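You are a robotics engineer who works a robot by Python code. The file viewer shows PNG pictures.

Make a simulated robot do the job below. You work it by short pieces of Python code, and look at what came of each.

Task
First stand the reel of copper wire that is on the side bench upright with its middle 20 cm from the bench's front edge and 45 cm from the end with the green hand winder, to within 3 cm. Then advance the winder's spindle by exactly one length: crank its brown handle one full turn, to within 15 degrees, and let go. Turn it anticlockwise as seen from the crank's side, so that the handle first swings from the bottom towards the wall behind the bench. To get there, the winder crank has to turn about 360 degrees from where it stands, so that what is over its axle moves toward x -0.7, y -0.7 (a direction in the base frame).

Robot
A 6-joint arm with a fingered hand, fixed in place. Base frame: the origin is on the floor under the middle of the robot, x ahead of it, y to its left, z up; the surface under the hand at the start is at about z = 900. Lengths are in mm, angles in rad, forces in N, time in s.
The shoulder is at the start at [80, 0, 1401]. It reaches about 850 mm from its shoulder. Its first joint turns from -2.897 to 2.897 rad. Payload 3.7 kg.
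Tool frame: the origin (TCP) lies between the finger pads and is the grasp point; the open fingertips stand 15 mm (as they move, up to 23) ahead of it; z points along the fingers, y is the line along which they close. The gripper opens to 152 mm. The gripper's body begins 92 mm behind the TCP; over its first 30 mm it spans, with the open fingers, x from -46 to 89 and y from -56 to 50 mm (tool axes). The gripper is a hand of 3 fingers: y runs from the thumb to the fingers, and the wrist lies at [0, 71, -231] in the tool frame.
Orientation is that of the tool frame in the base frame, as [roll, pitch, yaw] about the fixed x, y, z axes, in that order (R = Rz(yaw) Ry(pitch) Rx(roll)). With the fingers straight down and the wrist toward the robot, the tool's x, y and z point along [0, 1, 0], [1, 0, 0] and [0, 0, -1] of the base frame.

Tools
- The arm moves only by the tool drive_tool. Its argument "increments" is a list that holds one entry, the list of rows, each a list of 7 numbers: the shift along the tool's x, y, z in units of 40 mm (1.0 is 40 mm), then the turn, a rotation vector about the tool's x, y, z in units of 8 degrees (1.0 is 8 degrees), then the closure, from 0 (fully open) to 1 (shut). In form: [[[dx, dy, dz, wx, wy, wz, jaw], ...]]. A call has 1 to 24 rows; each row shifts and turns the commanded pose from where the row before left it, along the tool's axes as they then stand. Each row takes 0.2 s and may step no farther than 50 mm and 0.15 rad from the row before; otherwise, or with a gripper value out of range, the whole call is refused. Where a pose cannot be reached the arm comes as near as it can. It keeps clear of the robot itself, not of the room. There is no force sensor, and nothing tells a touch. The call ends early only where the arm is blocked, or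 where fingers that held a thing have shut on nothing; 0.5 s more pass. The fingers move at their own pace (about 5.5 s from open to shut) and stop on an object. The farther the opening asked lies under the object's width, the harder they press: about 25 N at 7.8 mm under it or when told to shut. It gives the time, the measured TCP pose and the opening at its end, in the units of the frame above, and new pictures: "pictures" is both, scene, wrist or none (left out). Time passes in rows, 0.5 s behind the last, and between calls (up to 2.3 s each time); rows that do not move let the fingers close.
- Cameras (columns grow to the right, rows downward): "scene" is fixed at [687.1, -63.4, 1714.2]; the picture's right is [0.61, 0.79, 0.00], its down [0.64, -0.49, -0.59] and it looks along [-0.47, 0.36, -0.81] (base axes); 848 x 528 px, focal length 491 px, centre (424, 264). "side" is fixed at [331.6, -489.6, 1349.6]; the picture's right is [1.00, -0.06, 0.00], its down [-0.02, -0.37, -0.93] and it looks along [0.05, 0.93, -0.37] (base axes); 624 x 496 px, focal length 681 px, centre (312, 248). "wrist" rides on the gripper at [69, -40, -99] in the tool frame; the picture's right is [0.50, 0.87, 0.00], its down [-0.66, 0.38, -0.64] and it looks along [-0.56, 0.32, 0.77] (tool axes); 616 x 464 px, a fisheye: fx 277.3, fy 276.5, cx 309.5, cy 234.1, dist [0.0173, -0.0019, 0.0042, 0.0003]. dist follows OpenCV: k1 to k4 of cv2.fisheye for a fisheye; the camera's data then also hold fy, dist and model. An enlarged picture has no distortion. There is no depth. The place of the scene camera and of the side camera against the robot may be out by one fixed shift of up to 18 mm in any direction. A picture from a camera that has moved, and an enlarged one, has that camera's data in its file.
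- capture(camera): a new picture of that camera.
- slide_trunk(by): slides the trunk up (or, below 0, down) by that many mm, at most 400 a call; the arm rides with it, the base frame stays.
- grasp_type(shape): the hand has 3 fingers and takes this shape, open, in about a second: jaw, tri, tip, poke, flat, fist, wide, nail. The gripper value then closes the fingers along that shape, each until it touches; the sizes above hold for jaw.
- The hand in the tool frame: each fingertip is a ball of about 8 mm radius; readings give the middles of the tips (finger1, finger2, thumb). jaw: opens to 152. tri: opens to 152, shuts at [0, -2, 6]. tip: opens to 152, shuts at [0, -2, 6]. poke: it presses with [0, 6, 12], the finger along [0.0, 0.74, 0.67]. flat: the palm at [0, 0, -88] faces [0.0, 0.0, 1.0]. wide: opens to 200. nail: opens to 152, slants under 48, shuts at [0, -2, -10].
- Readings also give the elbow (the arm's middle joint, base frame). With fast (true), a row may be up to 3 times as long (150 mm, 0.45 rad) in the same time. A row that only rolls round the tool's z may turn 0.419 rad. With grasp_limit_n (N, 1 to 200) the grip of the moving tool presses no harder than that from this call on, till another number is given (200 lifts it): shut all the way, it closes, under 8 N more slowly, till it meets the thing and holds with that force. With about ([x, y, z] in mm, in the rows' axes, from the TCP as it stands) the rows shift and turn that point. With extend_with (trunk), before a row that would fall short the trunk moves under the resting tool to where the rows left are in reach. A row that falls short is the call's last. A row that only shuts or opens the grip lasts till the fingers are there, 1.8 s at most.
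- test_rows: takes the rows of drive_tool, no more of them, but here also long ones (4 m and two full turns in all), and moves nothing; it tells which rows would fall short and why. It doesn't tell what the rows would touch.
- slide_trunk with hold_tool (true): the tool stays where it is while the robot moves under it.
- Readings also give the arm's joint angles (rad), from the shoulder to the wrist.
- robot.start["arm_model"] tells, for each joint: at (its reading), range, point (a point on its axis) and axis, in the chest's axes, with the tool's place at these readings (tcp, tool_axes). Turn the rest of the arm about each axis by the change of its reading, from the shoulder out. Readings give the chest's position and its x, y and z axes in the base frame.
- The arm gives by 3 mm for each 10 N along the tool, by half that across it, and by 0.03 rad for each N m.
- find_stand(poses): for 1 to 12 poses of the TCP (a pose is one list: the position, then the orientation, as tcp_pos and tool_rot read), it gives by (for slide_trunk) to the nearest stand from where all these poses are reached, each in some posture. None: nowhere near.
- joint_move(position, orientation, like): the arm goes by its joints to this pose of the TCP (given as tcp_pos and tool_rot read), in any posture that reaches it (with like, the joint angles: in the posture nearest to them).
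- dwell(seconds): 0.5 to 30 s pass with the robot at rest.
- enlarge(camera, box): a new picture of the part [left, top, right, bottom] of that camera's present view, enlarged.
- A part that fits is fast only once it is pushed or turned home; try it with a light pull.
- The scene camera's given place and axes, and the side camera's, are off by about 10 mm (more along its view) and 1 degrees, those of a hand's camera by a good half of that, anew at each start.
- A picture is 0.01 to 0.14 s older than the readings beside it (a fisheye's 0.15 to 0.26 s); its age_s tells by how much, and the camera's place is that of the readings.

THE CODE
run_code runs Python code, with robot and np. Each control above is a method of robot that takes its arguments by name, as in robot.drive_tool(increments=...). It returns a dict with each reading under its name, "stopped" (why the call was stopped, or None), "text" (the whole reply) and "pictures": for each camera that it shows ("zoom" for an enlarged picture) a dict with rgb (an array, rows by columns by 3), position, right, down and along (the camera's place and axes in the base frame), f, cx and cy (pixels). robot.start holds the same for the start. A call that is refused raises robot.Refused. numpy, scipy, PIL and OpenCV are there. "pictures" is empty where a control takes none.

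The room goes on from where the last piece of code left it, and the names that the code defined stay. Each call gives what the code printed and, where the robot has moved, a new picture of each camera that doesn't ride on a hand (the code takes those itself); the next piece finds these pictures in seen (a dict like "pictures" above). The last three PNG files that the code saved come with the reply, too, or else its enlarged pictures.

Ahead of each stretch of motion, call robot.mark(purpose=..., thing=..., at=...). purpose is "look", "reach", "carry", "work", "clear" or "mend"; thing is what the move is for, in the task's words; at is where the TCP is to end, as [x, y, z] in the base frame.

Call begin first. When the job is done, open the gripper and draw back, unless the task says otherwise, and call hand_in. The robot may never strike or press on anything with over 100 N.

Request:
begin()

```text
The code runs in /workdir/runs/start0.
time_s: 0.0
tcp_pos: [107.1, 590.0, 1204.4]
tool_rot: [-3.141, 0.0, 1.573]
width: 151.9
shape: jaw
fingertips: [[72.7, 41.8, 5.6], [-72.7, 41.8, 5.4], [0.3, -83.7, 5.6]]
joint angles: [-1.407, 1.382, 0.0, 0.569, 0.756, -1.962, 1.703]
elbow: [136.4, 336.2, 1373.4]
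trunk travel left (down, up): [-762.0, 78.0]
chest position: [0.5, -0.1, 1402.3]
chest axes: [[1.0, 0.0002, 0.0], [-0.0002, 1.0, -0.0002], [0.0, 0.0002, 1.0]]
at 0 s; pictures: scene, side
```

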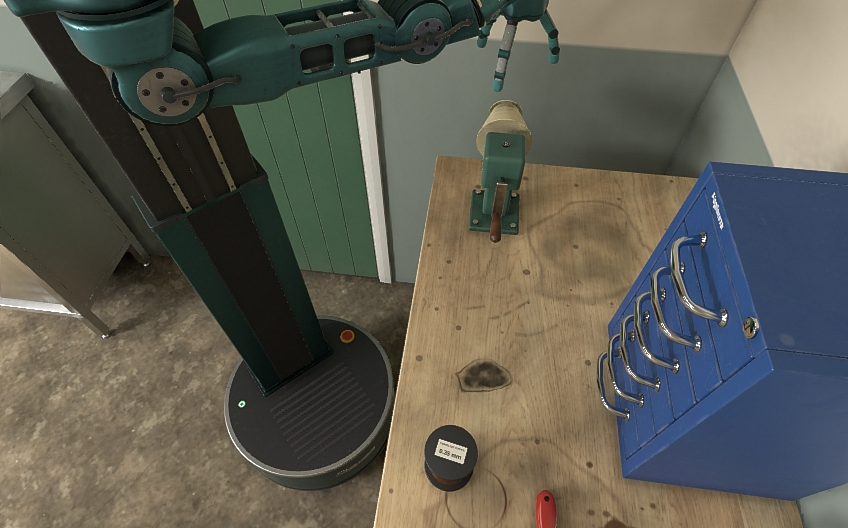

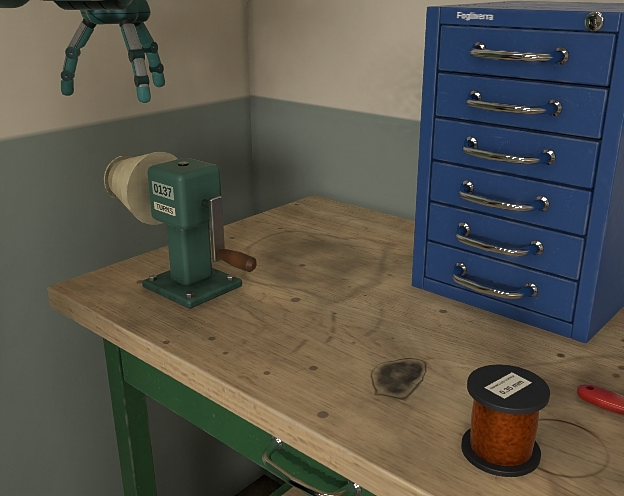

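```python
import json
s=robot.start
for k,v in s.items():
    if k!='pictures': print(k, v)
for k,p in s['pictures'].items():
    print(k,{a:b for a,b in p.items() if a!='rgb'})
from PIL import Image
w=robot.capture(camera='wrist')
print({a:b for a,b in w['pictures']['wrist'].items() if a!='rgb'})
Image.fromarray(w['pictures']['wrist']['rgb']).save('wrist0.png')
```

```text
stopped None
text time_s: 0.0
tcp_pos: [107.1, 590.0, 1204.4]
tool_rot: [-3.141, 0.0, 1.573]
width: 151.9
shape: jaw
fingertips: [[72.7, 41.8, 5.6], [-72.7, 41.8, 5.4], [0.3, -83.7, 5.6]]
joint angles: [-1.407, 1.382, 0.0, 0.569, 0.756, -1.962, 1.703]
elbow: [136.4, 336.2, 1373.4]
trunk travel left (down, up): [-762.0, 78.0]
chest position: [0.5, -0.1, 1402.3]
chest axes: [[1.0, 0.0002, 0.0], [-0.0002, 1.0, -0.0002], [0.0, 0.0002, 1.0]]
time_s 0.0
tcp_pos [107.1, 590.0, 1204.4]
tool_rot [-3.141, 0.0, 1.573]
width 151.9
shape jaw
fingertips [[72.7, 41.8, 5.6], [-72.7, 41.8, 5.4], [0.3, -83.7, 5.6]]
joint angles [-1.407, 1.382, 0.0, 0.569, 0.756, -1.962, 1.703]
elbow [136.4, 336.2, 1373.4]
trunk travel left (down, up) [-762.0, 78.0]
chest position [0.5, -0.1, 1402.3]
chest axes [[1.0, 0.0002, 0.0], [-0.0002, 1.0, -0.0002], [0.0, 0.0002, 1.0]]
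arm_model {'at': [-1.40743, 1.38195, 0.0, 0.56845, 0.75555, -1.96192, 1.70344], 'range': [[-2.86234, 2.86234], [-1.15192, 2.16421], [0.0, 0.0], [0.03491, 2.56563], [-2.86234, 2.86234], [-2.00713, 0.95993], [-3.00197, 3.00197]], 'point': [[80.0, -0.3, 98.3], [80.0, -0.3, 0.1], [96.4, 98.9, -19.1], [135.6, 337.0, -29.5], [150.4, 426.5, -31.0], [177.2, 589.6, 35.0], [132.3, 589.6, -18.6]], 'axis': [[0.0, 0.0002, -1.0], [0.9867, -0.1626, -0.0001], [0.0, 0.0, 0.0], [0.9867, -0.1626, -0.0001], [0.151, 0.9163, 0.3709], [0.7595, 0.1326, -0.6368], [-0.6425, 0.0001, -0.7663]], 'slides': [False, False, False, False, False, False, False], 'tcp': [106.6, 589.6, -195.6], 'tool_axes': [[-0.0002, 1.0, 0.0002], [1.0, 0.0002, 0.0004], [0.0004, 0.0002, -1.0]]}
scene {'position': array([ 687.1,  -63.4, 1714.2]), 'right': array([0.6079, 0.794 , 0.    ]), 'down': array([ 0.6429, -0.4923, -0.5868]), 'along': array([-0.4659,  0.3567, -0.8097]), 'f': 491.0, 'cx': 424.0, 'cy': 264.0, 'age_s': 0.096}
wrist {'position': array([  66.1,  659.8, 1304.4]), 'right': array([8.66e-01, 5.00e-01, 3.00e-04]), 'down': array([ 0.3822, -0.6624,  0.6444]), 'along': array([ 0.3225, -0.5579, -0.7647]), 'f': 277.3, 'cx': 309.5, 'cy': 234.1, 'fy': 276.5, 'dist': array([ 0.0173, -0.0019,  0.0042,  0.0003]), 'model': 'fisheye', 'age_s': 0.234}
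side {'position': array([ 331.6, -489.6, 1349.6]), 'right': array([ 0.9984, -0.0568,  0.    ]), 'down': array([-0.0211, -0.3705, -0.9286]), 'along': array([ 0.0528,  0.9271, -0.3711]), 'f': 681.4, 'cx': 312.0, 'cy': 248.0, 'age_s': 0.039}
{'position': array([  66.1,  659.8, 1304.4]), 'right': array([8.66e-01, 5.00e-01, 3.00e-04]), 'down': array([ 0.3822, -0.6624,  0.6444]), 'along': array([ 0.3225, -0.5579, -0.7647]), 'f': 277.3, 'cx': 309.5, 'cy': 234.1, 'fy': 276.5, 'dist': array([ 0.0173, -0.0019,  0.0042,  0.0003]), 'model': 'fisheye', 'age_s': 0.234}
at 0 s; pictures: wrist0.png
```

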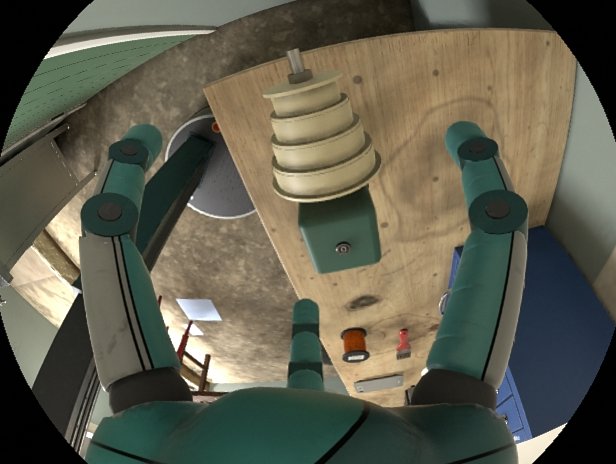

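```python
def enl(cam,box,name):
    r=robot.enlarge(camera=cam,box=box)
    p=r['pictures']['zoom']
    Image.fromarray(p['rgb']).save(name+'.png')
    print(name,p['rgb'].shape,{a:b for a,b in p.items() if a!='rgb'})
    return p
Z={}
Z['sc_w']=enl('scene',[410,85,590,255],'sc_w')
Z['si_w']=enl('side',[90,135,280,320],'si_w')
Z['si_r']=enl('side',[430,345,590,490],'si_r')
```

```text
sc_w (528, 848, 3) {'position': array([ 687.1,  -63.4, 1714.2]), 'right': array([0.6079, 0.794 , 0.    ]), 'down': array([ 0.6429, -0.4923, -0.5868]), 'along': array([-0.4659,  0.3567, -0.8097]), 'f': 1524.9, 'cx': 188.0, 'cy': 556.0, 'age_s': 0.096}
si_w (496, 624, 3) {'position': array([ 331.6, -489.6, 1349.6]), 'right': array([ 0.9984, -0.0568,  0.    ]), 'down': array([-0.0211, -0.3705, -0.9286]), 'along': array([ 0.0528,  0.9271, -0.3711]), 'f': 1826.8, 'cx': 652.5, 'cy': 303.0, 'age_s': 0.039}
si_r (496, 624, 3) {'position': array([ 331.6, -489.6, 1349.6]), 'right': array([ 0.9984, -0.0568,  0.    ]), 'down': array([-0.0211, -0.3705, -0.9286]), 'along': array([ 0.0528,  0.9271, -0.3711]), 'f': 2330.8, 'cx': -365.3, 'cy': -331.8, 'age_s': 0.039}
at 0 s; pictures: sc_w.png, si_w.png, si_r.png
```

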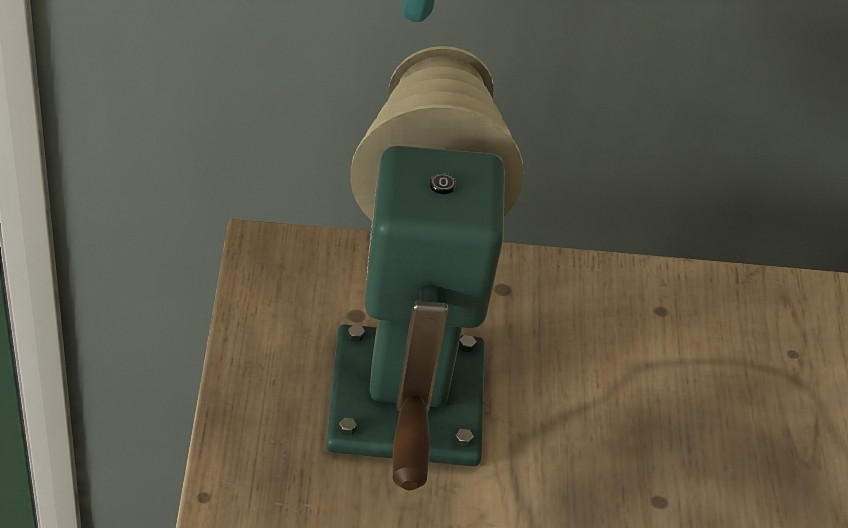

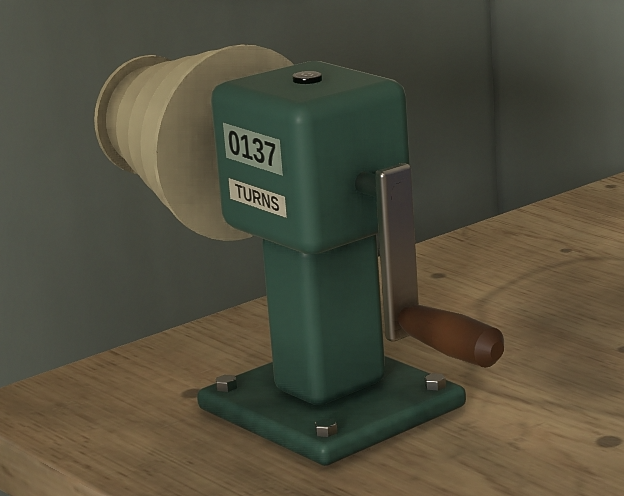

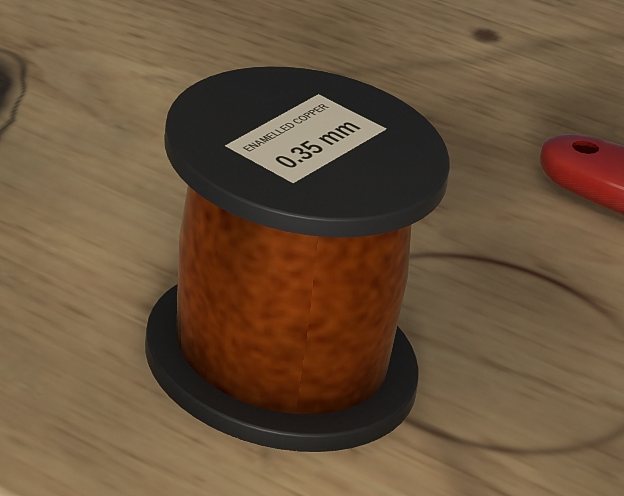

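```python
Z['sc_r']=enl('scene',[370,345,570,528],'sc_r')
Z['si_c']=enl('side',[30,250,230,410],'si_c')
Z['wr_a']=enl('wrist',[180,30,460,280],'wr_a')
```

```text
sc_r (528, 848, 3) {'position': array([ 687.1,  -63.4, 1714.2]), 'right': array([0.6079, 0.794 , 0.    ]), 'down': array([ 0.6429, -0.4923, -0.5868]), 'along': array([-0.4659,  0.3567, -0.8097]), 'f': 1416.6, 'cx': 291.3, 'cy': -233.7, 'age_s': 0.096}
si_c (496, 624, 3) {'position': array([ 331.6, -489.6, 1349.6]), 'right': array([ 0.9984, -0.0568,  0.    ]), 'down': array([-0.0211, -0.3705, -0.9286]), 'along': array([ 0.0528,  0.9271, -0.3711]), 'f': 2112.3, 'cx': 876.2, 'cy': -6.2, 'age_s': 0.039}
wr_a (616, 616, 3) {'position': array([  66.1,  659.8, 1304.4]), 'right': array([8.66e-01, 5.00e-01, 3.00e-04]), 'down': array([ 0.3822, -0.6624,  0.6444]), 'along': array([ 0.3225, -0.5579, -0.7647]), 'f': 448.6, 'cx': 279.3, 'cy': 495.2, 'age_s': 0.234}
at 0 s; pictures: sc_r.png, si_c.png, wr_a.png
```

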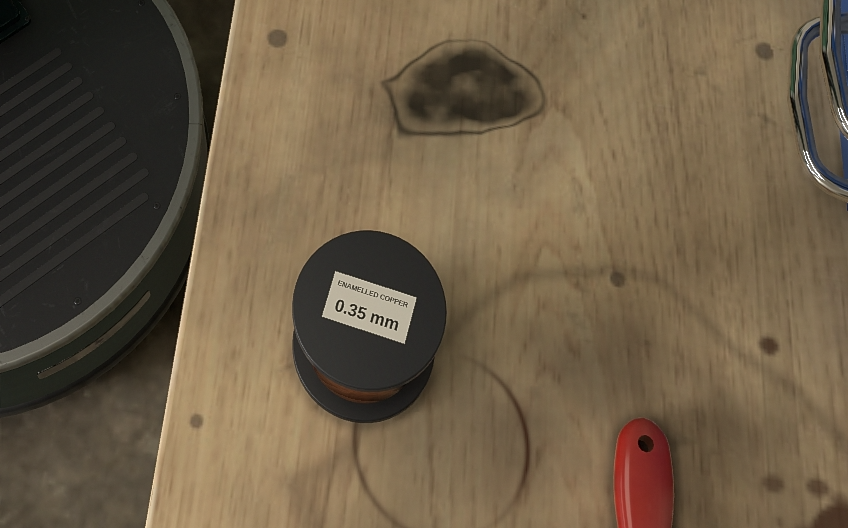

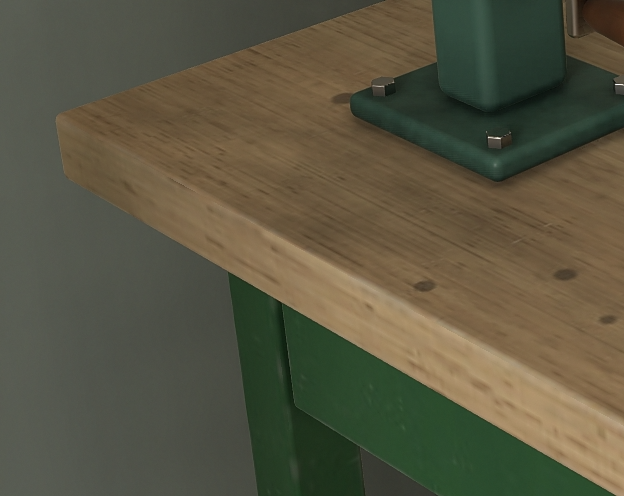

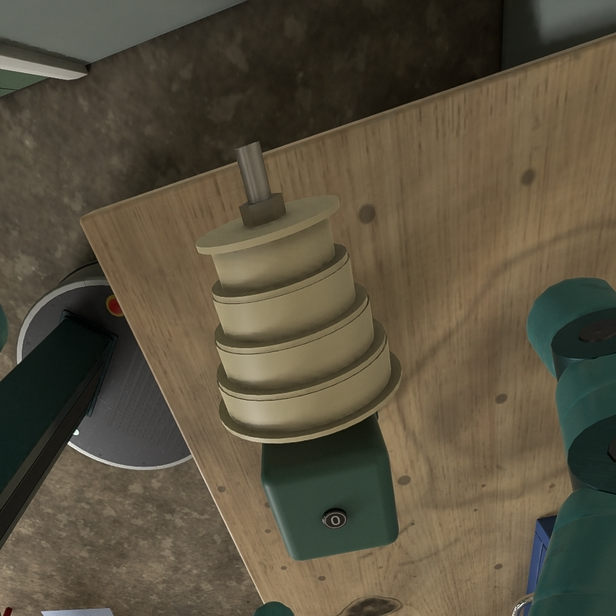

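```python
Z['sc_h']=enl('scene',[440,0,600,100],'sc_h')
Z['si_h']=enl('side',[40,0,190,120],'si_h')
Z['wr_b']=enl('wrist',[290,270,450,400],'wr_b')
```

```text
sc_h (528, 848, 3) {'position': array([ 687.1,  -63.4, 1714.2]), 'right': array([0.6079, 0.794 , 0.    ]), 'down': array([ 0.6429, -0.4923, -0.5868]), 'along': array([-0.4659,  0.3567, -0.8097]), 'f': 2592.3, 'cx': -82.9, 'cy': 1393.9, 'age_s': 0.096}
si_h (496, 624, 3) {'position': array([ 331.6, -489.6, 1349.6]), 'right': array([ 0.9984, -0.0568,  0.    ]), 'down': array([-0.0211, -0.3705, -0.9286]), 'along': array([ 0.0528,  0.9271, -0.3711]), 'f': 2816.3, 'cx': 1126.3, 'cy': 1025.1, 'age_s': 0.039}
wr_b (616, 616, 3) {'position': array([  66.1,  659.8, 1304.4]), 'right': array([8.66e-01, 5.00e-01, 3.00e-04]), 'down': array([ 0.3822, -0.6624,  0.6444]), 'along': array([ 0.3225, -0.5579, -0.7647]), 'f': 862.9, 'cx': 68.6, 'cy': -72.5, 'age_s': 0.234}
at 0 s; pictures: sc_h.png, si_h.png, wr_b.png
```

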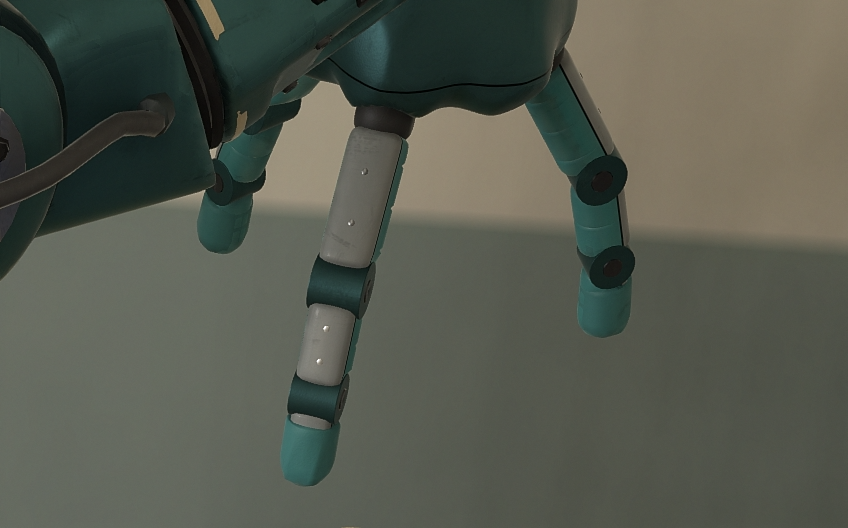

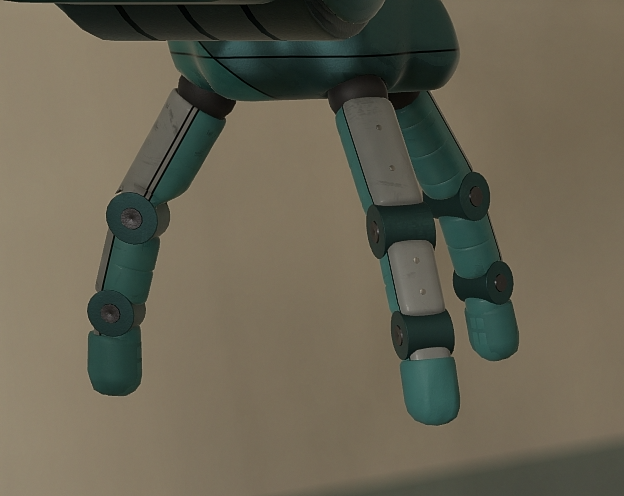

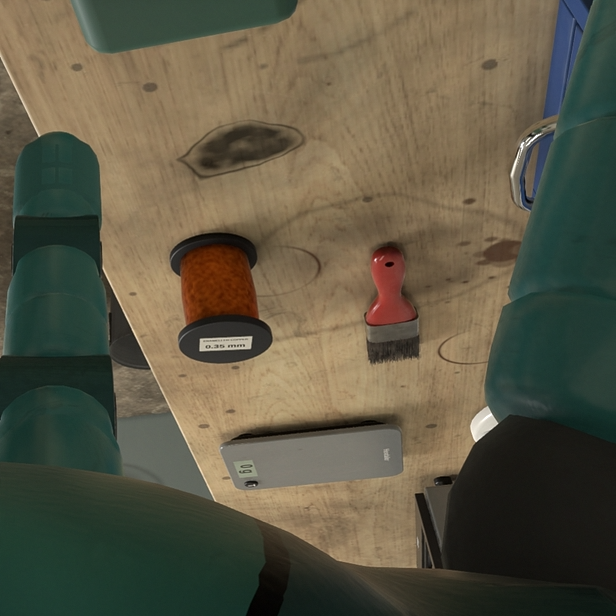

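```python
from scipy.spatial.transform import Rotation as Rot
from scipy.optimize import least_squares
np.set_printoptions(precision=2,suppress=True,linewidth=160)
def Rof(rpy): return Rot.from_euler('xyz',rpy).as_matrix()
def camR(p): 
    M=np.array([p['right'],p['down'],p['along']]).T
    u,_,vt=np.linalg.svd(M); return u@vt
def ray(p,uv):
    d=camR(p)@np.array([(uv[0]-p['cx'])/p['f'],(uv[1]-p['cy'])/p['f'],1]); return np.array(p['position']),d/np.linalg.norm(d)
def tri(rs):
    A=np.zeros((3,3));b=np.zeros(3)
    for o,d in rs:
        M=np.eye(3)-np.outer(d,d);A+=M;b+=M@o
    x=np.linalg.solve(A,b)
    return x,[round(float(np.linalg.norm(np.cross(x-o,d))),1) for o,d in rs]
Z['sc']=robot.start['pictures']['scene'];Z['si']=robot.start['pictures']['side']
obs={
'corner':[('sc_w',(230,219)),('si_c',(57,117)),('wr_a',(82,217))],
'button':[('sc_w',(443,181)),('si_w',(307,75)),('wr_a',(334,520))],
'hend':[('sc_w',(409,483)),('si_w',(496,349))],
'b1':[('sc_w',(357,329)),('si_w',(225,379))],
'b2':[('sc_w',(348,424)),('si_w',(325,425))],
'b3':[('sc_w',(464,435)),('si_w',(436,379))],
'lTL':[('sc_r',(336,271)),('si_r',(225,146)),('wr_b',(200,338))],
'lTR':[('sc_r',(417,297)),('si_r',(320,95)),('wr_b',(252,335))],
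'lBR':[('sc_r',(404,344)),('si_r',(386,128)),('wr_b',(252,349))],
'lBL':[('sc_r',(322,317)),('si_r',(294,182)),('wr_b',(199,352))],
's1':[('sc_r',(764,50)),('wr_b',(489,64))],
's2':[('sc_r',(617,279)),('wr_b',(367,199)),('si_r',(486,35))],
's3':[('sc_r',(768,345)),('wr_b',(470,201))],
'hole':[('sc_r',(645,443)),('wr_b',(389,264)),('si_r',(586,148))],
's4':[('sc_w',(503,290)),('wr_a',(367,213))],
's5':[('sc_w',(660,311)),('wr_a',(527,177))],
's6':[('sc_w',(659,502)),('wr_a',(501,398))],
's7':[('sc_w',(203,497)),('si_c',(424,286))],
'f1':[('sc_h',(224,230)),('si_h',(114,372))],
'th':[('sc_h',(308,460)),('si_h',(431,399))],
'f2':[('sc_h',(604,313)),('si_h',(493,337))],
'armTL':[('sc_w',(414,303)),('si_w',(378,170))],
'armTR':[('sc_w',(448,306)),('si_w',(409,164))],
}
for k,o in obs.items(): print(k,*tri([ray(Z[c],uv) for c,uv in o]))
R0=Rof(s['tool_rot']);P0=np.array(s['tcp_pos'])
tips=[P0+R0@np.array(t) for t in s['fingertips']];print(tips)
```

```text
corner [-37.59 529.65 883.55] [3.3, 1.2, 3.7]
button [ 197.4   505.87 1092.07] [2.0, 0.9, 1.4]
hend [297.84 409.77 966.11] [1.6, 1.6]
b1 [133.36 517.31 903.94] [0.5, 0.5]
b2 [199.22 451.62 903.52] [1.0, 1.0]
b3 [258.19 506.75 906.21] [1.7, 1.7]
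lTL [531.29  81.76 970.47] [6.1, 6.2, 3.0]
lTR [567.1  106.54 970.34] [6.3, 6.6, 2.8]
lBR [580.82  86.97 971.02] [6.0, 6.1, 1.9]
lBL [544.89  61.5  971.32] [6.3, 6.4, 3.2]
s1 [567.56 399.55 892.23] [0.8, 0.8]
s2 [635.36 215.04 906.5 ] [22.8, 26.4, 41.5]
s3 [687.86 267.07 893.1 ] [0.4, 0.4]
hole [686.38 168.95 904.98] [6.6, 2.2, 7.0]
s4 [156.86 645.2  886.62] [1.4, 1.4]
s5 [246.83 724.   887.58] [0.1, 0.1]
s6 [372.51 583.37 889.89] [0.4, 0.4]
s7 [177.19 340.73 883.54] [1.5, 1.5]
f1 [  19.03  591.36 1184.1 ] [3.6, 3.6]
th [ 147.92  516.15 1185.78] [2.9, 2.9]
f2 [ 147.79  660.72 1186.5 ] [3.0, 3.0]
armTL [ 238.09  453.79 1051.92] [0.4, 0.4]
armTR [ 252.89  468.81 1050.86] [0.5, 0.5]
[array([ 148.74,  662.79, 1198.78]), array([ 149.06,  517.39, 1198.98]), array([  23.4 ,  590.12, 1198.85])]
at 0 s; pictures: none, as the robot has not moved
```

```python
obs['s2']=obs['s2'][:2]
known={'f1':tips[2],'th':tips[1],'f2':tips[0]}
plane=['s1','s2','s3','s4','s5','s6','s7','corner']
def grp(c): return c[:2]
def BA(obs,known,plane,groups):
    names=[k for k in obs if k not in known]
    X0=[tri([ray(Z[c],uv) for c,uv in obs[k]])[0] for k in names]
    ng=len(groups)
    def unpack(x):
        return {g:x[6*i:6*i+6] for i,g in enumerate(groups)},{**{k:x[6*ng+1+3*i:6*ng+4+3*i] for i,k in enumerate(names)},**known},x[6*ng]
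    def res(x,verbose=False):
        C,X,zb=unpack(x);r=[]
        for g in groups:
            sp,sr=(5,0.01) if g=='wr' else (10,0.015)
            r+=list(C[g][:3]/sp)+list(C[g][3:]/sr)
        for k,o in obs.items():
            for c,uv in o:
                p=Z[c];cc=C[grp(c)];Rc=camR(p)
                v=(Rc@Rot.from_rotvec(cc[3:]).as_matrix()).T@(X[k]-p['position']-Rc@cc[:3])
                e=np.array([v[0]/v[2]*p['f']+p['cx']-uv[0],v[1]/v[2]*p['f']+p['cy']-uv[1]])
                if verbose and np.abs(e).max()>2.5: print(' big',k,c,e)
                r+=list(e/(3 if k in known else 1.5))
        for k in plane: r.append((X[k][2]-zb)/0.7)
        return np.array(r)
    x0=np.concatenate([np.zeros(6*ng),[900],np.ravel(X0)])
    sol=least_squares(res,x0,loss='soft_l1',x_scale='jac')
    res(sol.x,True)
    return unpack(sol.x)
C,X,zb=BA(obs,known,plane,['sc','si','wr'])
for g in C: print(g,C[g][:3],np.degrees(C[g][3:]))
print(zb)
for k in X: print(k,X[k])
```

```text
big th sc_h [-0.6  -3.16]
sc [  0.22  -5.35 -11.71] [0.21 0.   0.02]
si [ -3.22 -15.89  17.63] [-0.16 -0.08  0.6 ]
wr [ 3.19  3.65 -4.54] [-0.04  0.09  0.07]
901.8717887420265
corner [-34.08 532.05 901.4 ]
button [ 196.78  510.42 1103.65]
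hend [296.18 411.15 980.4 ]
b1 [134.33 516.38 921.73]
b2 [199.06 451.4  920.7 ]
b3 [256.81 507.93 921.19]
lTL [527.61  88.   981.04]
lTR [563.37 112.66 980.68]
lBR [576.41  93.09 981.3 ]
lBL [541.09  67.98 981.82]
s1 [567.14 402.95 901.85]
s2 [611.28 228.81 901.74]
s3 [688.07 269.91 901.82]
hole [681.7  175.18 915.  ]
s4 [157.48 646.69 901.94]
s5 [246.63 724.78 902.04]
s6 [371.54 586.27 901.93]
s7 [177.72 340.72 902.21]
armTL [ 237.53  454.98 1065.62]
armTR [ 252.11  470.39 1064.03]
f1 [  23.4   590.12 1198.85]
th [ 149.06  517.39 1198.98]
f2 [ 148.74  662.79 1198.78]
at 0 s; pictures: none, as the robot has not moved
```

```python
def fix(p,g):
    cc=C[g];Rc=camR(p);R2=Rc@Rot.from_rotvec(cc[3:]).as_matrix()
    q=dict(p);q['position']=np.array(p['position'])+Rc@cc[:3];q['right'],q['down'],q['along']=R2.T
    return q
def F(c): return fix(Z[c],grp(c))
def onz(p,uv,z):
    o,d=ray(p,uv);return o+d*(z-o[2])/d[2]
def proj(p,Xw):
    v=(np.atleast_2d(Xw)-p['position'])@camR(p)
    if p.get('model')=='fisheye':
        r=np.hypot(v[:,0],v[:,1]);th=np.arctan2(r,v[:,2]);k=p['dist']
        td=th*(1+k[0]*th**2+k[1]*th**4+k[2]*th**6+k[3]*th**8)
        return np.c_[v[:,0]/r*td*p['f']+p['cx'],v[:,1]/r*td*p['fy']+p['cy']]
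    return np.c_[v[:,0]/v[:,2]*p['f']+p['cx'],v[:,1]/v[:,2]*p['f']+p['cy']]
fe=[onz(F(c),uv,zb) for c,uv in [('sc_w',(229,221)),('sc_w',(176,527)),('sc_r',(235,0)),('sc_r',(145,527))]]
ee=[onz(F(c),uv,zb) for c,uv in [('sc_w',(232,219)),('sc_w',(847,272)),('wr_a',(615,33))]]
print(np.array(fe),np.array(ee))
u=fe[-1]-fe[0];u/=np.linalg.norm(u);print(u,np.degrees(np.arctan2(u[1],u[0])))
for e in ee[1:]:
    v=e-ee[0];print(np.degrees(np.arctan2(v[1],v[0])))
# reel
for uv in [(369,231),(293,308),(446,311),(369,388)]: print(onz(F('sc_r'),uv,981))
Z['sc_k']=enl('scene',[455,165,545,253],'sc_k')
Z['si_k']=enl('side',[185,190,275,280],'si_k')
```

```text
[[-31.83 528.71 901.87]
 [186.67 309.84 901.87]
 [336.79 159.46 901.87]
 [552.2  -55.39 901.87]] [[-32.22 532.07 901.87]
 [305.32 872.78 901.87]
 [234.68 804.39 901.87]]
[ 0.71 -0.71 -0.  ] -45.00331578499932
45.268121300973434
45.57676240270334
[521.95 114.75 981.  ]
[528.74  59.16 981.  ]
[577.27 120.07 981.  ]
[581.89  65.67 981.  ]
sc_k (528, 848, 3) {'position': array([ 687.1,  -63.4, 1714.2]), 'right': array([0.61, 0.79, 0.  ]), 'down': array([ 0.64, -0.49, -0.59]), 'along': array([-0.47,  0.36, -0.81]), 'f': 2945.8, 'cx': -32.0, 'cy': 594.0, 'age_s': 0.096}
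si_k (496, 624, 3) {'position': array([ 331.6, -489.6, 1349.6]), 'right': array([ 1.  , -0.06,  0.  ]), 'down': array([-0.02, -0.37, -0.93]), 'along': array([ 0.05,  0.93, -0.37]), 'f': 3755.1, 'cx': 763.9, 'cy': 319.6, 'age_s': 0.039}
at 0 s; pictures: sc_k.png, si_k.png
```

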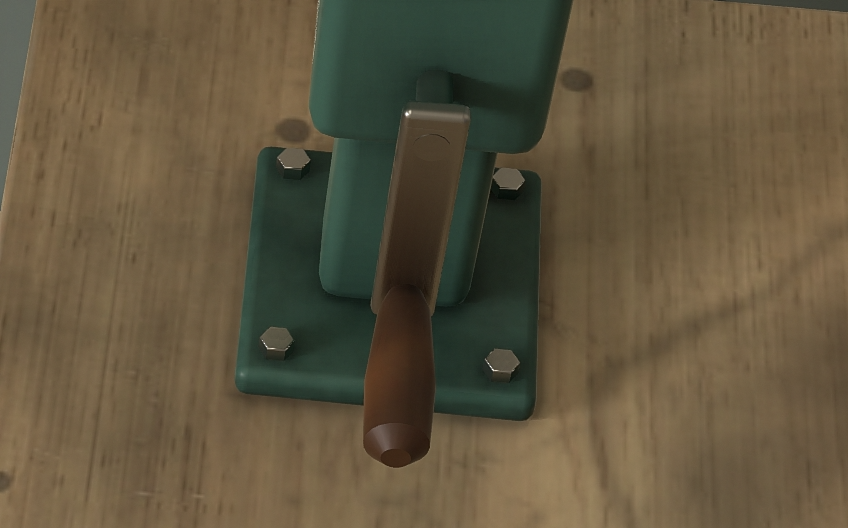

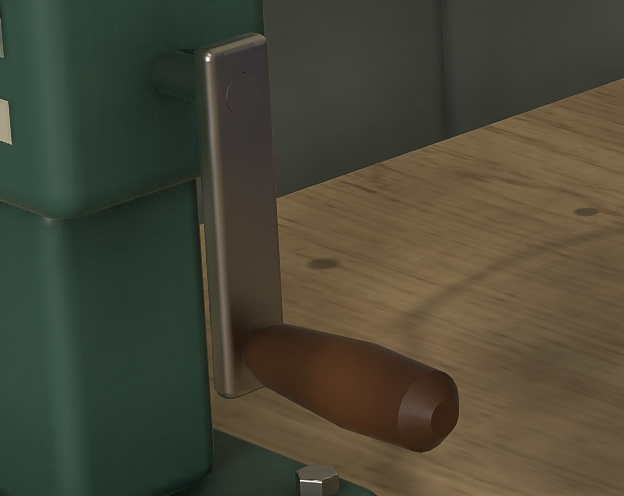

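```python
U=np.array([1,-1,0])/np.sqrt(2);V=np.array([1,1,0])/np.sqrt(2);W=np.array([0,0,1.])
O=np.array([-34.,531.,0])
def b(p): return np.array([(p-O)@U,(p-O)@V,p[2]])
def B(u,v,z): return O+u*U+v*V+z*W
def T(*o):
    x,e=tri([ray(F(c),uv) for c,uv in o]);return x,b(x),e
print('axle',T(('sc_k',(432,147)),('si_k',(239,92))))
print('hend',T(('sc_k',(396,458)),('si_k',(444,417))))
print('hring',T(('sc_k',(397,443)),('si_k',(428,411))))
print('hbase',T(('sc_k',(407,298)),('si_k',(255,352))))
for k in ['button','b1','b2','b3','armTL','armTR','hole']: print(k,b(X[k]))
print('b2',T(('sc_k',(277,338)),('si_w',(325,425))))
print('b3',T(('sc_k',(502,360)),('si_k',(318,473))))
print('b4',b(onz(F('sc_k'),(508,179),921)))
reel=np.mean([X[k] for k in ['lTL','lTR','lBR','lBL']],axis=0);print('reel',reel,b(reel))
print('target',B(450,200,zb))
# cabinet
for uv in [(608,331),(623,477)]: print('cab',b(onz(F('sc'),uv,zb)))
for uv in [(412,285),(586,343)]: print('cab',b(onz(F('si'),uv,zb)))
print('cabtop',T(('sc',(711,162)),('si',(427,7))))
print('cabh',T(('sc',(704,239)),('si',(473,50))))
for uv in [(599,370),(603,400)]: print('h',b(onz(F('sc'),uv,zb+45)))
print('handle dia',70/Z['sc_k']['f']*((X['hend']-F('sc')['position'])@F('sc')['along']), 82/Z['si_k']['f']*((X['hend']-F('si')['position'])@F('si')['along']))
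```

```text
axle (array([ 246.45,  460.93, 1050.86]), array([ 247.86,  148.76, 1050.86]), [0.6, 0.6])
hend (array([296.93, 410.88, 979.46]), array([318.94, 149.06, 979.46]), [0.2, 0.2])
hring (array([292.65, 415.29, 979.47]), array([312.8 , 149.15, 979.47]), [0.0, 0.0])
hbase (array([246.06, 462.39, 977.6 ]), array([246.54, 149.52, 977.6 ]), [0.6, 0.6])
button [ 177.74  148.63 1103.65]
b1 [129.36 108.69 921.73]
b2 [221.08 108.51 920.7 ]
b3 [221.94 189.32 921.19]
armTL [ 245.75  138.25 1065.62]
armTR [ 245.17  159.45 1064.03]
hole [757.68 254.47 915.  ]
b2 (array([198.92, 451.57, 920.72]), array([220.87, 108.53, 920.72]), [0.0, 0.0])
b3 (array([256.79, 508.04, 921.87]), array([221.85, 189.39, 921.87]), [0.1, 0.1])
b4 [130.31 189.41 921.  ]
reel [552.12  90.43 981.21] [725.98 102.92 981.21]
target [425.62 354.22 901.87]
cab [445.45 376.62 901.87]
cab [707.35 377.32 901.87]
cab [431.96 379.42 901.87]
cab [707.48 376.72 901.87]
cabtop (array([ 541.17,  491.89, 1314.34]), array([ 434.36,  379.05, 1314.34]), [0.0, 0.0])
cabh (array([ 594.77,  437.22, 1261.93]), array([ 510.92,  378.3 , 1261.93]), [2.6, 2.6])
h [550.17 339.29 946.87]
h [602.79 341.73 946.87]
handle dia 22.752527444848162 20.805719322404677
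at 0 s; pictures: none, as the robot has not moved
```

```python
am=s['arm_model'];q0=np.array(am['at']);rng=np.array(am['range']);pts=np.array(am['point']);axs=np.array(am['axis'])
chest=np.array(s['chest position'])
def fk(q,ch=None):
    ch=chest if ch is None else ch
    R=np.eye(3);t=np.zeros(3);J=[]
    for i in range(7):
        J.append(R@pts[i]+t+ch)
        if i==2: continue
        Ri=Rot.from_rotvec(axs[i]/np.linalg.norm(axs[i])*(q[i]-q0[i])).as_matrix()
        t=t+R@(pts[i]-Ri@pts[i]);R=R@Ri
    return R@np.array(am['tcp'])+t+ch,R@np.array(am['tool_axes']).T,np.array(J)
idx=[0,1,3,4,5,6]
def ik(P,R,qi,ch=None):
    def f(x):
        q=np.zeros(7);q[idx]=x;p,r,_=fk(q,ch)
        return np.r_[(p-P)/300,Rot.from_matrix(R.T@r).as_rotvec()]
    so=least_squares(f,np.clip(np.array(qi)[idx],rng[idx,0]+1e-3,rng[idx,1]-1e-3),bounds=(rng[idx,0],rng[idx,1]),max_nfev=60)
    q=np.zeros(7);q[idx]=so.x;return q,np.linalg.norm(so.fun)
def allik(P,R,n=14,ch=None):
    out=[];g=np.random.default_rng(0)
    for i in range(n):
        qi=g.uniform(rng[:,0],rng[:,1]);qi[0]=-np.arctan2(P[1],P[0]-80)
        q,e=ik(P,R,qi,ch)
        if e<2e-3 and not any(np.abs(q-o).max()<0.05 for o in out): out.append(q)
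    return out
def Rdown(yaw):
    y=np.array([np.cos(np.radians(yaw)),np.sin(np.radians(yaw)),0]);z=-W
    return np.array([np.cross(y,z),y,z]).T
def Rcr(al,be=0,roll=0):
    a=np.radians(al);z=-U*np.cos(a)-W*np.sin(a);y=W*np.cos(a)-U*np.sin(a)
    return Rot.from_euler('z',-be,degrees=True).as_matrix()@np.array([np.cross(y,z),y,z]).T@Rot.from_euler('z',roll,degrees=True).as_matrix()
print(fk(q0)[2])
for yaw in range(-180,180,45):
    print(yaw,'pick',allik(np.r_[reel[:2],962],Rdown(yaw),8),'place',allik(B(450,200,962),Rdown(yaw),8))
for th in [0,90,180,270]:
    t=np.radians(th);P=B(290,149+71*np.sin(t),1050.5-71*np.cos(t))
    for q in allik(P,Rcr(28),10): print(th,q,'elbow',b(fk(q)[2][3]),'wrist',b(fk(q)[2][5]))
```

```text
[[  80.5   -0.4 1500.6]
 [  80.5   -0.4 1402.4]
 [  96.9   98.8 1383.2]
 [ 136.1  336.9 1372.8]
 [ 150.9  426.4 1371.3]
 [ 177.7  589.5 1437.3]
 [ 132.8  589.5 1383.7]]
-180 pick [array([-0.22,  0.39,  0.  ,  1.66, -0.15, -1.38, -2.94])] place [array([-0.91,  0.5 ,  0.  ,  1.48, -0.53, -1.52, -2.33])]
-135 pick [array([-0.1 ,  0.43,  0.  ,  1.61,  0.42, -1.47,  2.53])] place []
-90 pick [array([-0.04,  0.57,  0.  ,  1.35,  0.72, -1.81,  1.84])] place [array([-0.69,  0.5 ,  0.  ,  1.49,  0.52, -1.51,  2.35])]
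-45 pick [] place []
0 pick [] place []
45 pick [] place []
90 pick [array([-0.33,  0.66,  0.  ,  1.19, -0.73, -1.99, -1.5 ])] place []
135 pick [array([-0.32,  0.49,  0.  ,  1.5 , -0.61, -1.62, -2.18])] place [array([-0.94,  0.67,  0.  ,  1.17, -0.73, -1.88, -1.63])]
0 [-0.78  0.46  0.    1.39  0.4  -1.83 -1.47] elbow [ 458.18 -112.22 1111.88] wrist [ 460.34  148.98 1150.19]
90 [-0.78  0.74  0.    1.15  0.4  -1.87 -1.46] elbow [ 458.5   -39.59 1173.04] wrist [ 460.34  219.98 1221.19]
at 0 s; pictures: none, as the robot has not moved
```

```python
def Hc(th,u=290):
    t=np.radians(th);return B(u,149+71*np.sin(t),1050.5-71*np.cos(t))
rng_true=rng.copy();rng[5,0]=-2.8
for dz in [0,75]:
  for al,be,roll in [(28,0,0),(25,15,0),(20,20,0),(10,25,0),(0,30,0),(0,0,0),(25,10,-20),(0,0,-30)]:
    q=np.array([-0.78,0.46,0,1.39,0.4,-1.83,-1.47]);o=[]
    for th in range(0,360,45):
        q,e=ik(Hc(th),Rcr(al,be,roll),q,chest+dz*W);o.append(q[5] if e<2e-3 else np.nan)
    print(dz,al,be,roll,np.array(o), 'zt',Rcr(al,be,roll)[:,2]@np.array([U,V,W]).T)
rng[:]=rng_true
```

```text
0 28 0 0 [-1.83 -1.78 -1.87 -2.07 -2.24 -2.29 -2.17 -1.98] zt [-0.88 -0.   -0.47]
0 25 15 0 [-1.77 -1.75 -1.86 -2.04 -2.2  -2.22 -2.09 -1.9 ] zt [-0.88  0.23 -0.42]
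0 20 20 0 [-1.68 -1.67 -1.78 -1.96 -2.11 -2.12 -1.98 -1.8 ] zt [-0.88  0.32 -0.34]
0 10 25 0 [-1.5  -1.51 -1.62 -1.78 -1.91 -1.9  -1.77 -1.6 ] zt [-0.89  0.42 -0.17]
0 0 30 0 [-1.3  -1.31 -1.42 -1.57 -1.68 -1.66 -1.53 -1.39] zt [-0.87  0.5   0.  ]
0 0 0 0 [-1.6  -1.5  -1.61 -1.8  -1.94 -1.96 -1.88 -1.74] zt [-1. -0.  0.]
0 25 10 -20 [-1.59 -1.57 -1.68 -1.87 -2.03 -2.04 -1.9  -1.71] zt [-0.89  0.16 -0.42]
0 0 0 -30 [-1.33 -1.29 -1.37 -1.52 -1.63 -1.65 -1.57 -1.44] zt [-1. -0.  0.]
75 28 0 0 [-1.57 -1.49 -1.62 -1.86 -2.04 -2.06 -1.93 -1.74] zt [-0.88 -0.   -0.47]
75 25 15 0 [-1.52 -1.5  -1.62 -1.83 -1.98 -1.98 -1.84 -1.65] zt [-0.88  0.23 -0.42]
75 20 20 0 [-1.44 -1.43 -1.56 -1.75 -1.89 -1.88 -1.73 -1.55] zt [-0.88  0.32 -0.34]
75 10 25 0 [-1.27 -1.27 -1.4  -1.58 -1.7  -1.68 -1.54 -1.38] zt [-0.89  0.42 -0.17]
75 0 30 0 [-1.1  -1.1  -1.22 -1.38 -1.48 -1.45 -1.33 -1.19] zt [-0.87  0.5   0.  ]
75 0 0 0 [  nan   nan   nan -1.6  -1.78 -1.8  -1.7  -1.53] zt [-1. -0.  0.]
75 25 10 -20 [-1.33 -1.32 -1.45 -1.65 -1.8  -1.8  -1.64 -1.46] zt [-0.89  0.16 -0.42]
75 0 0 -30 [-1.1    nan -1.12 -1.35 -1.48 -1.49 -1.4  -1.26] zt [-1. -0.  0.]
at 0 s; pictures: none, as the robot has not moved
```

```python
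from scipy.spatial.transform import Slerp
def rows_of(way,P,R):
    rows=[]
    for p,r,j in way:
        d=R.T@(p-P)/40;w=np.degrees(Rot.from_matrix(R.T@r).as_rotvec())/8
        rows.append([float(x) for x in (*d,*w,j)]);P,R=p,r
    return rows
def stat(rows):
    a=np.array(rows);print(len(rows),'max step',np.linalg.norm(a[:,:3],axis=1).max()*40,'max turn',np.radians(np.linalg.norm(a[:,3:6],axis=1).max()*8))
def pose(r): return np.array(r['tcp_pos']),Rof(r['tool_rot'])
def ease(n,a=0.2):
    t=(np.arange(n)+0.5)/n;v=np.minimum(1,np.minimum(t,1-t)/a);c=np.cumsum(v);return c/c[-1]
# reel rim fit
rp=np.array([onz(F('sc_r'),uv,980.5) for uv in [(369,231),(293,308),(446,311),(369,388),(316,253),(424,255)]]+[onz(F('si_r'),uv,980) for uv in [(165,128),(280,67),(449,168),(340,221)]])
so=least_squares(lambda x:np.linalg.norm(rp[:,:2]-x[:2],axis=1)-x[2],[552,90,39]);print(so.x,so.fun)
for yaw in [110,120,135]:
    print(yaw,[ik(np.r_[reel[:2],z],Rdown(yaw),[-0.3,0.5,0,1.5,-0.6,-1.6,-2.1]) for z in (962,1040)])
for yaw in [135,145,155]:
    print(yaw,[ik(B(450,200,z),Rdown(yaw),[-0.9,0.5,0,1.5,-0.6,-1.6,-2.1]) for z in (962,1020)])
Pp=np.r_[reel[:2],1040];Rp=Rdown(120)
qp,e=ik(Pp,Rp,[-0.3,0.5,0,1.5,-0.6,-1.6,-2.1])
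for t in np.linspace(0,1,11):
    q=q0+(qp-q0)*t;p,r,J=fk(q);print(round(t,1),b(p),'tilt',round(np.degrees(np.arccos(-r[2,2]))),'wrist',b(J[5]),'elbow',b(J[3]))
```

```text
[552.07  90.72  39.04] [-0.35  0.2  -0.31 -0.21 -0.54  0.06  0.5   0.4   0.13  0.11]
110 [(array([-0.34,  0.58,  0.  ,  1.34, -0.73, -1.83, -1.81]), np.float64(1.7203942742303447e-13)), (array([-0.34,  0.66,  0.  ,  1.5 , -0.79, -2.  , -1.98]), np.float64(2.520675550804537e-07))]
120 [(array([-0.34,  0.54,  0.  ,  1.41, -0.7 , -1.74, -1.96]), np.float64(1.2568467322054988e-12)), (array([-0.34,  0.63,  0.  ,  1.56, -0.74, -1.93, -2.12]), np.float64(2.737778978708825e-10))]
135 [(array([-0.32,  0.49,  0.  ,  1.5 , -0.61, -1.62, -2.18]), np.float64(7.589464345862493e-15)), (array([-0.32,  0.58,  0.  ,  1.65, -0.64, -1.82, -2.33]), np.float64(1.9204849634467854e-10))]
135 [(array([-0.94,  0.67,  0.  ,  1.17, -0.73, -1.88, -1.63]), np.float64(1.9157432197348883e-09)), (array([-0.94,  0.71,  0.  ,  1.31, -0.78, -2.01, -1.76]), np.float64(0.00222268068665107))]
145 [(array([-0.94,  0.63,  0.  ,  1.25, -0.72, -1.79, -1.79]), np.float64(2.9856095342364367e-09)), (array([-0.94,  0.68,  0.  ,  1.38, -0.76, -1.93, -1.91]), np.float64(6.882760722438844e-08))]
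155 [(array([-0.94,  0.59,  0.  ,  1.33, -0.69, -1.71, -1.94]), np.float64(1.1728587425786865e-08)), (array([-0.94,  0.64,  0.  ,  1.45, -0.72, -1.85, -2.06]), np.float64(6.111343329992762e-10))]
0.0 [  58.41  141.14 1206.7 ] tilt 0 wrist [ 108.33  191.06 1437.3 ] elbow [ 257.53  -16.97 1372.8 ]
0.1 [ 107.7  226.2 1183.5] tilt 16 wrist [ 164.69  221.34 1417.78] elbow [ 289.97   -0.04 1347.12]
0.2 [ 167.52  294.53 1169.83] tilt 29 wrist [ 224.33  243.28 1398.53] elbow [ 324.49   11.39 1321.76]
0.3 [ 234.19  342.41 1160.37] tilt 39 wrist [ 285.88  256.51 1379.7 ] elbow [ 360.08   17.07 1296.86]
0.4 [ 304.76  368.63 1150.05] tilt 45 wrist [ 347.95  260.88 1361.42] elbow [ 395.7    16.9  1272.55]
0.5 [ 377.53  373.54 1135.39] tilt 47 wrist [ 409.14  256.47 1343.82] elbow [ 430.31   10.99 1248.98]
0.6 [ 451.76  357.9  1115.34] tilt 45 wrist [ 468.09  243.6  1327.04] elbow [ 462.91   -0.37 1226.29]
0.7 [ 526.64  322.22 1091.54] tilt 38 wrist [ 523.51  222.81 1311.21] elbow [ 492.56  -16.72 1204.59]
0.8 [ 600.15  266.85 1067.76] tilt 28 wrist [ 574.23  194.85 1296.44] elbow [ 518.43  -37.42 1184.03]
0.9 [ 668.41  192.81 1048.98] tilt 15 wrist [ 619.23  160.63 1282.85] elbow [ 539.82  -61.71 1164.7 ]
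code11:24: RuntimeWarning: invalid value encountered in arccos
  q=q0+(qp-q0)*t;p,r,J=fk(q);print(round(t,1),b(p),'tilt',round(np.degrees(np.arccos(-r[2,2]))),'wrist',b(J[5]),'elbow',b(J[3]))
Traceback (most recent call last):
  File "code11", line 24, in <module>
    q=q0+(qp-q0)*t;p,r,J=fk(q);print(round(t,1),b(p),'tilt',round(np.degrees(np.arccos(-r[2,2]))),'wrist',b(J[5]),'elbow',b(J[3]))
                                                            ~~~~~^^^^^^^^^^^^^^^^^^^^^^^^^^^^^^^^
ValueError: cannot convert float NaN to integer
at 0 s; pictures: none, as the robot has not moved
```

```python
def optpath(qa,qb,guide,N=10,wp=0.02,q6min=-1.93,ch=None):
    Q0=np.array([qa+(qb-qa)*t for t in np.linspace(0,1,N+1)])
    def full(x):
        Q=Q0.copy();Q[1:-1][:,idx]=x.reshape(-1,6);return Q
    def f(x):
        Q=full(x);r=[np.diff(Q,axis=0).ravel()*1.0,np.diff(Q,2,axis=0).ravel()*3]
        Rs=[]
        for i in range(N+1):
            p,R,_=fk(Q[i],ch);Rs.append(R)
            if 0<i<N: r.append((p-guide(i/N))*wp)
        r.append(np.ravel([Rot.from_matrix(Rs[i].T@Rs[i+1]).as_rotvec() for i in range(N)])*2)
        return np.concatenate(r)
    lo=rng[idx,0]+0.05;hi=rng[idx,1]-0.05;lo[4]=q6min
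    lo=np.tile(lo,N-1);hi=np.tile(hi,N-1)
    so=least_squares(f,np.clip(Q0[1:-1][:,idx].ravel(),lo+1e-3,hi-1e-3),bounds=(lo,hi),max_nfev=25)
    return full(so.x)
reel=np.array([552.1,90.6,981.])
Pp=np.r_[reel[:2],1035];Rp=Rdown(122)
qp,e=ik(Pp,Rp,[-0.3,0.5,0,1.5,-0.6,-1.6,-2.1]);print(qp,e)
def bez(ps,t):
    ps=[np.array(p,float) for p in ps]
    while len(ps)>1: ps=[a+(c-a)*t for a,c in zip(ps[:-1],ps[1:])]
    return ps[0]
g1=lambda t: bez([P0,B(300,190,1205),B(700,150,1150),Pp],t)
Q=optpath(q0,qp,g1)
for q in Q:
    p,r,J=fk(q);print(q,b(p),'tilt',round(np.degrees(np.arccos(min(1,-r[2,2])))),'wrist',b(J[5]),'elbow',b(J[3]))
```

```text
[-0.33  0.61  0.    1.57 -0.72 -1.9  -2.14] 2.3086442602329685e-13
[-1.41  1.38  0.    0.57  0.76 -1.96  1.7 ] [  58.41  141.14 1206.7 ] tilt 0 wrist [ 108.33  191.06 1437.3 ] elbow [ 257.53  -16.97 1372.8 ]
[-1.25  0.96  0.    1.37  0.85 -1.93  1.6 ] [ 104.03  197.4  1184.19] tilt 27 wrist [ 225.25  164.55 1390.07] elbow [ 321.7   -26.85 1235.93]
[-1.08  0.61  0.    1.98  0.86 -1.93  1.36] [ 202.59  190.41 1184.54] tilt 51 wrist [ 343.9    79.96 1345.76] elbow [ 392.29  -80.8  1142.03]
[-0.89  0.35  0.    2.31  0.78 -1.93  1.  ] [ 301.62  171.19 1184.54] tilt 67 wrist [ 423.95    5.89 1310.52] elbow [ 440.33 -144.69 1094.28]
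[-0.71  0.2   0.    2.43  0.65 -1.93  0.55] [ 390.29  161.47 1176.62] tilt 76 wrist [ 477.44  -35.   1285.99] elbow [ 464.8  -192.95 1074.83]
[-0.52  0.14  0.    2.44  0.47 -1.93  0.07] [ 472.02  156.74 1161.89] tilt 79 wrist [ 522.28  -52.52 1270.69] elbow [ 477.75 -216.84 1068.91]
[-0.36  0.15  0.    2.39  0.27 -1.93 -0.42] [ 547.35  151.38 1142.37] tilt 76 wrist [ 564.67  -55.46 1265.13] elbow [ 491.53 -217.45 1069.92]
[-0.26  0.22  0.    2.29  0.05 -1.93 -0.9 ] [ 614.83  144.85 1118.21] tilt 66 wrist [ 603.98  -43.25 1268.71] elbow [ 512.07 -200.11 1077.27]
[-0.22  0.34  0.    2.13 -0.19 -1.93 -1.36] [ 671.63  137.51 1089.06] tilt 50 wrist [ 637.3    -9.76 1276.89] elbow [ 535.92 -169.65 1092.88]
[-0.25  0.49  0.    1.89 -0.45 -1.93 -1.77] [ 709.75  125.01 1057.49] tilt 27 wrist [ 658.36   47.97 1280.14] elbow [ 553.11 -130.79 1116.84]
[-0.33  0.61  0.    1.57 -0.72 -1.9  -2.14] [ 725.85  103.03 1035.  ] tilt 0 wrist [ 656.93  118.94 1265.54] elbow [ 554.84  -91.86 1143.7 ]
at 0 s; pictures: none, as the robot has not moved
```

```python
def handmodel():
    S=[]
    for z in (-104,-118,-132):
        for a in range(0,360,20): S.append([38*np.cos(np.radians(a)),38*np.sin(np.radians(a)),z,13])
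    for t in np.linspace(0,1,6): S.append([0,71*t,-146-85*t,42+13*t])
    S.append([69,-40,-108,22]);S.append([65,-38,-128,22])
    for a in (30,150,270):
        for t in np.linspace(0,1,6): S.append([(45-10*t)*np.cos(np.radians(a)),(45-10*t)*np.sin(np.radians(a)),-95+80*t,11])
    return np.array(S)
HM=handmodel()
def clear(P,R,rc):
    c=P+HM[:,:3]@R.T
    dr=np.maximum(np.linalg.norm(c[:,:2]-rc[:2],axis=1)-39,0);dz=np.maximum(c[:,2]-981,0)
    return (np.hypot(dr,dz)-HM[:,3]).min(),(c[:,2]-HM[:,3]).min()-902
rc=B(455,205,0)
for roll in [0,-30,-120,-135,-150,-165,180]:
    best=[]
    for al in range(0,45,2):
        for be in range(0,45,3):
            R=Rcr(al,be,roll);c=np.min([clear(Hc(th,295),R,rc) for th in range(-20,100,10)],axis=0)
            if c[0]>14 and c[1]>25: best.append((np.degrees(np.arccos(-R[:,2]@U)),al,be,*c))
    best.sort();bb=best[0];R=Rcr(bb[1],bb[2],roll)
    print(roll,np.array(bb))
    if roll<-100 or roll==180:
        for th in (0,90,225): print('    ',th,allik(Hc(th,295),R,6))
```

```text
0 [27.41 26.    9.   14.08 41.62]
-30 [28.68 20.   21.   14.16 27.47]
-120 [38.   38.    0.   14.12 48.15]
     0 [array([-0.68,  0.26,  0.  ,  1.49,  1.24, -1.14,  2.66])]
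     90 [array([-0.69,  0.5 ,  0.  ,  1.37,  1.18, -1.17,  2.79])]
     225 []
-135 [30.14 30.    3.   14.47 44.72]
     0 [array([-0.63,  0.27,  0.  ,  1.32,  1.58, -1.2 ,  2.24])]
     90 [array([-0.65,  0.5 ,  0.  ,  1.22,  1.52, -1.18,  2.38])]
     225 [array([-0.61,  0.17,  0.  ,  1.92,  1.4 , -1.27,  2.78])]
-150 [29.3  28.    9.   14.65 46.78]
     0 [array([-0.62,  0.25,  0.  ,  1.28,  1.72, -1.26,  1.94])]
     90 [array([-0.65,  0.46,  0.  ,  1.21,  1.67, -1.21,  2.09])]
     225 [array([-0.59,  0.13,  0.  ,  1.91,  1.56, -1.25,  2.48])]
-165 [27.41 26.    9.   14.34 50.83]
     0 [array([-0.61,  0.32,  0.  ,  1.12,  1.81, -1.46,  1.64])]
     90 [array([-0.63,  0.53,  0.  ,  1.04,  1.8 , -1.4 ,  1.77])]
     225 [array([-0.58,  0.17,  0.  ,  1.8 ,  1.73, -1.37,  2.18])]
180 [29.3  28.    9.   15.48 58.09]
     0 [array([-0.61,  0.38,  0.  ,  1.04,  1.78, -1.62,  1.43])]
     90 [array([-0.64,  0.61,  0.  ,  0.92,  1.78, -1.57,  1.53])]
     225 [array([-0.59,  0.22,  0.  ,  1.75,  1.78, -1.53,  1.97])]
at 0 s; pictures: none, as the robot has not moved
```

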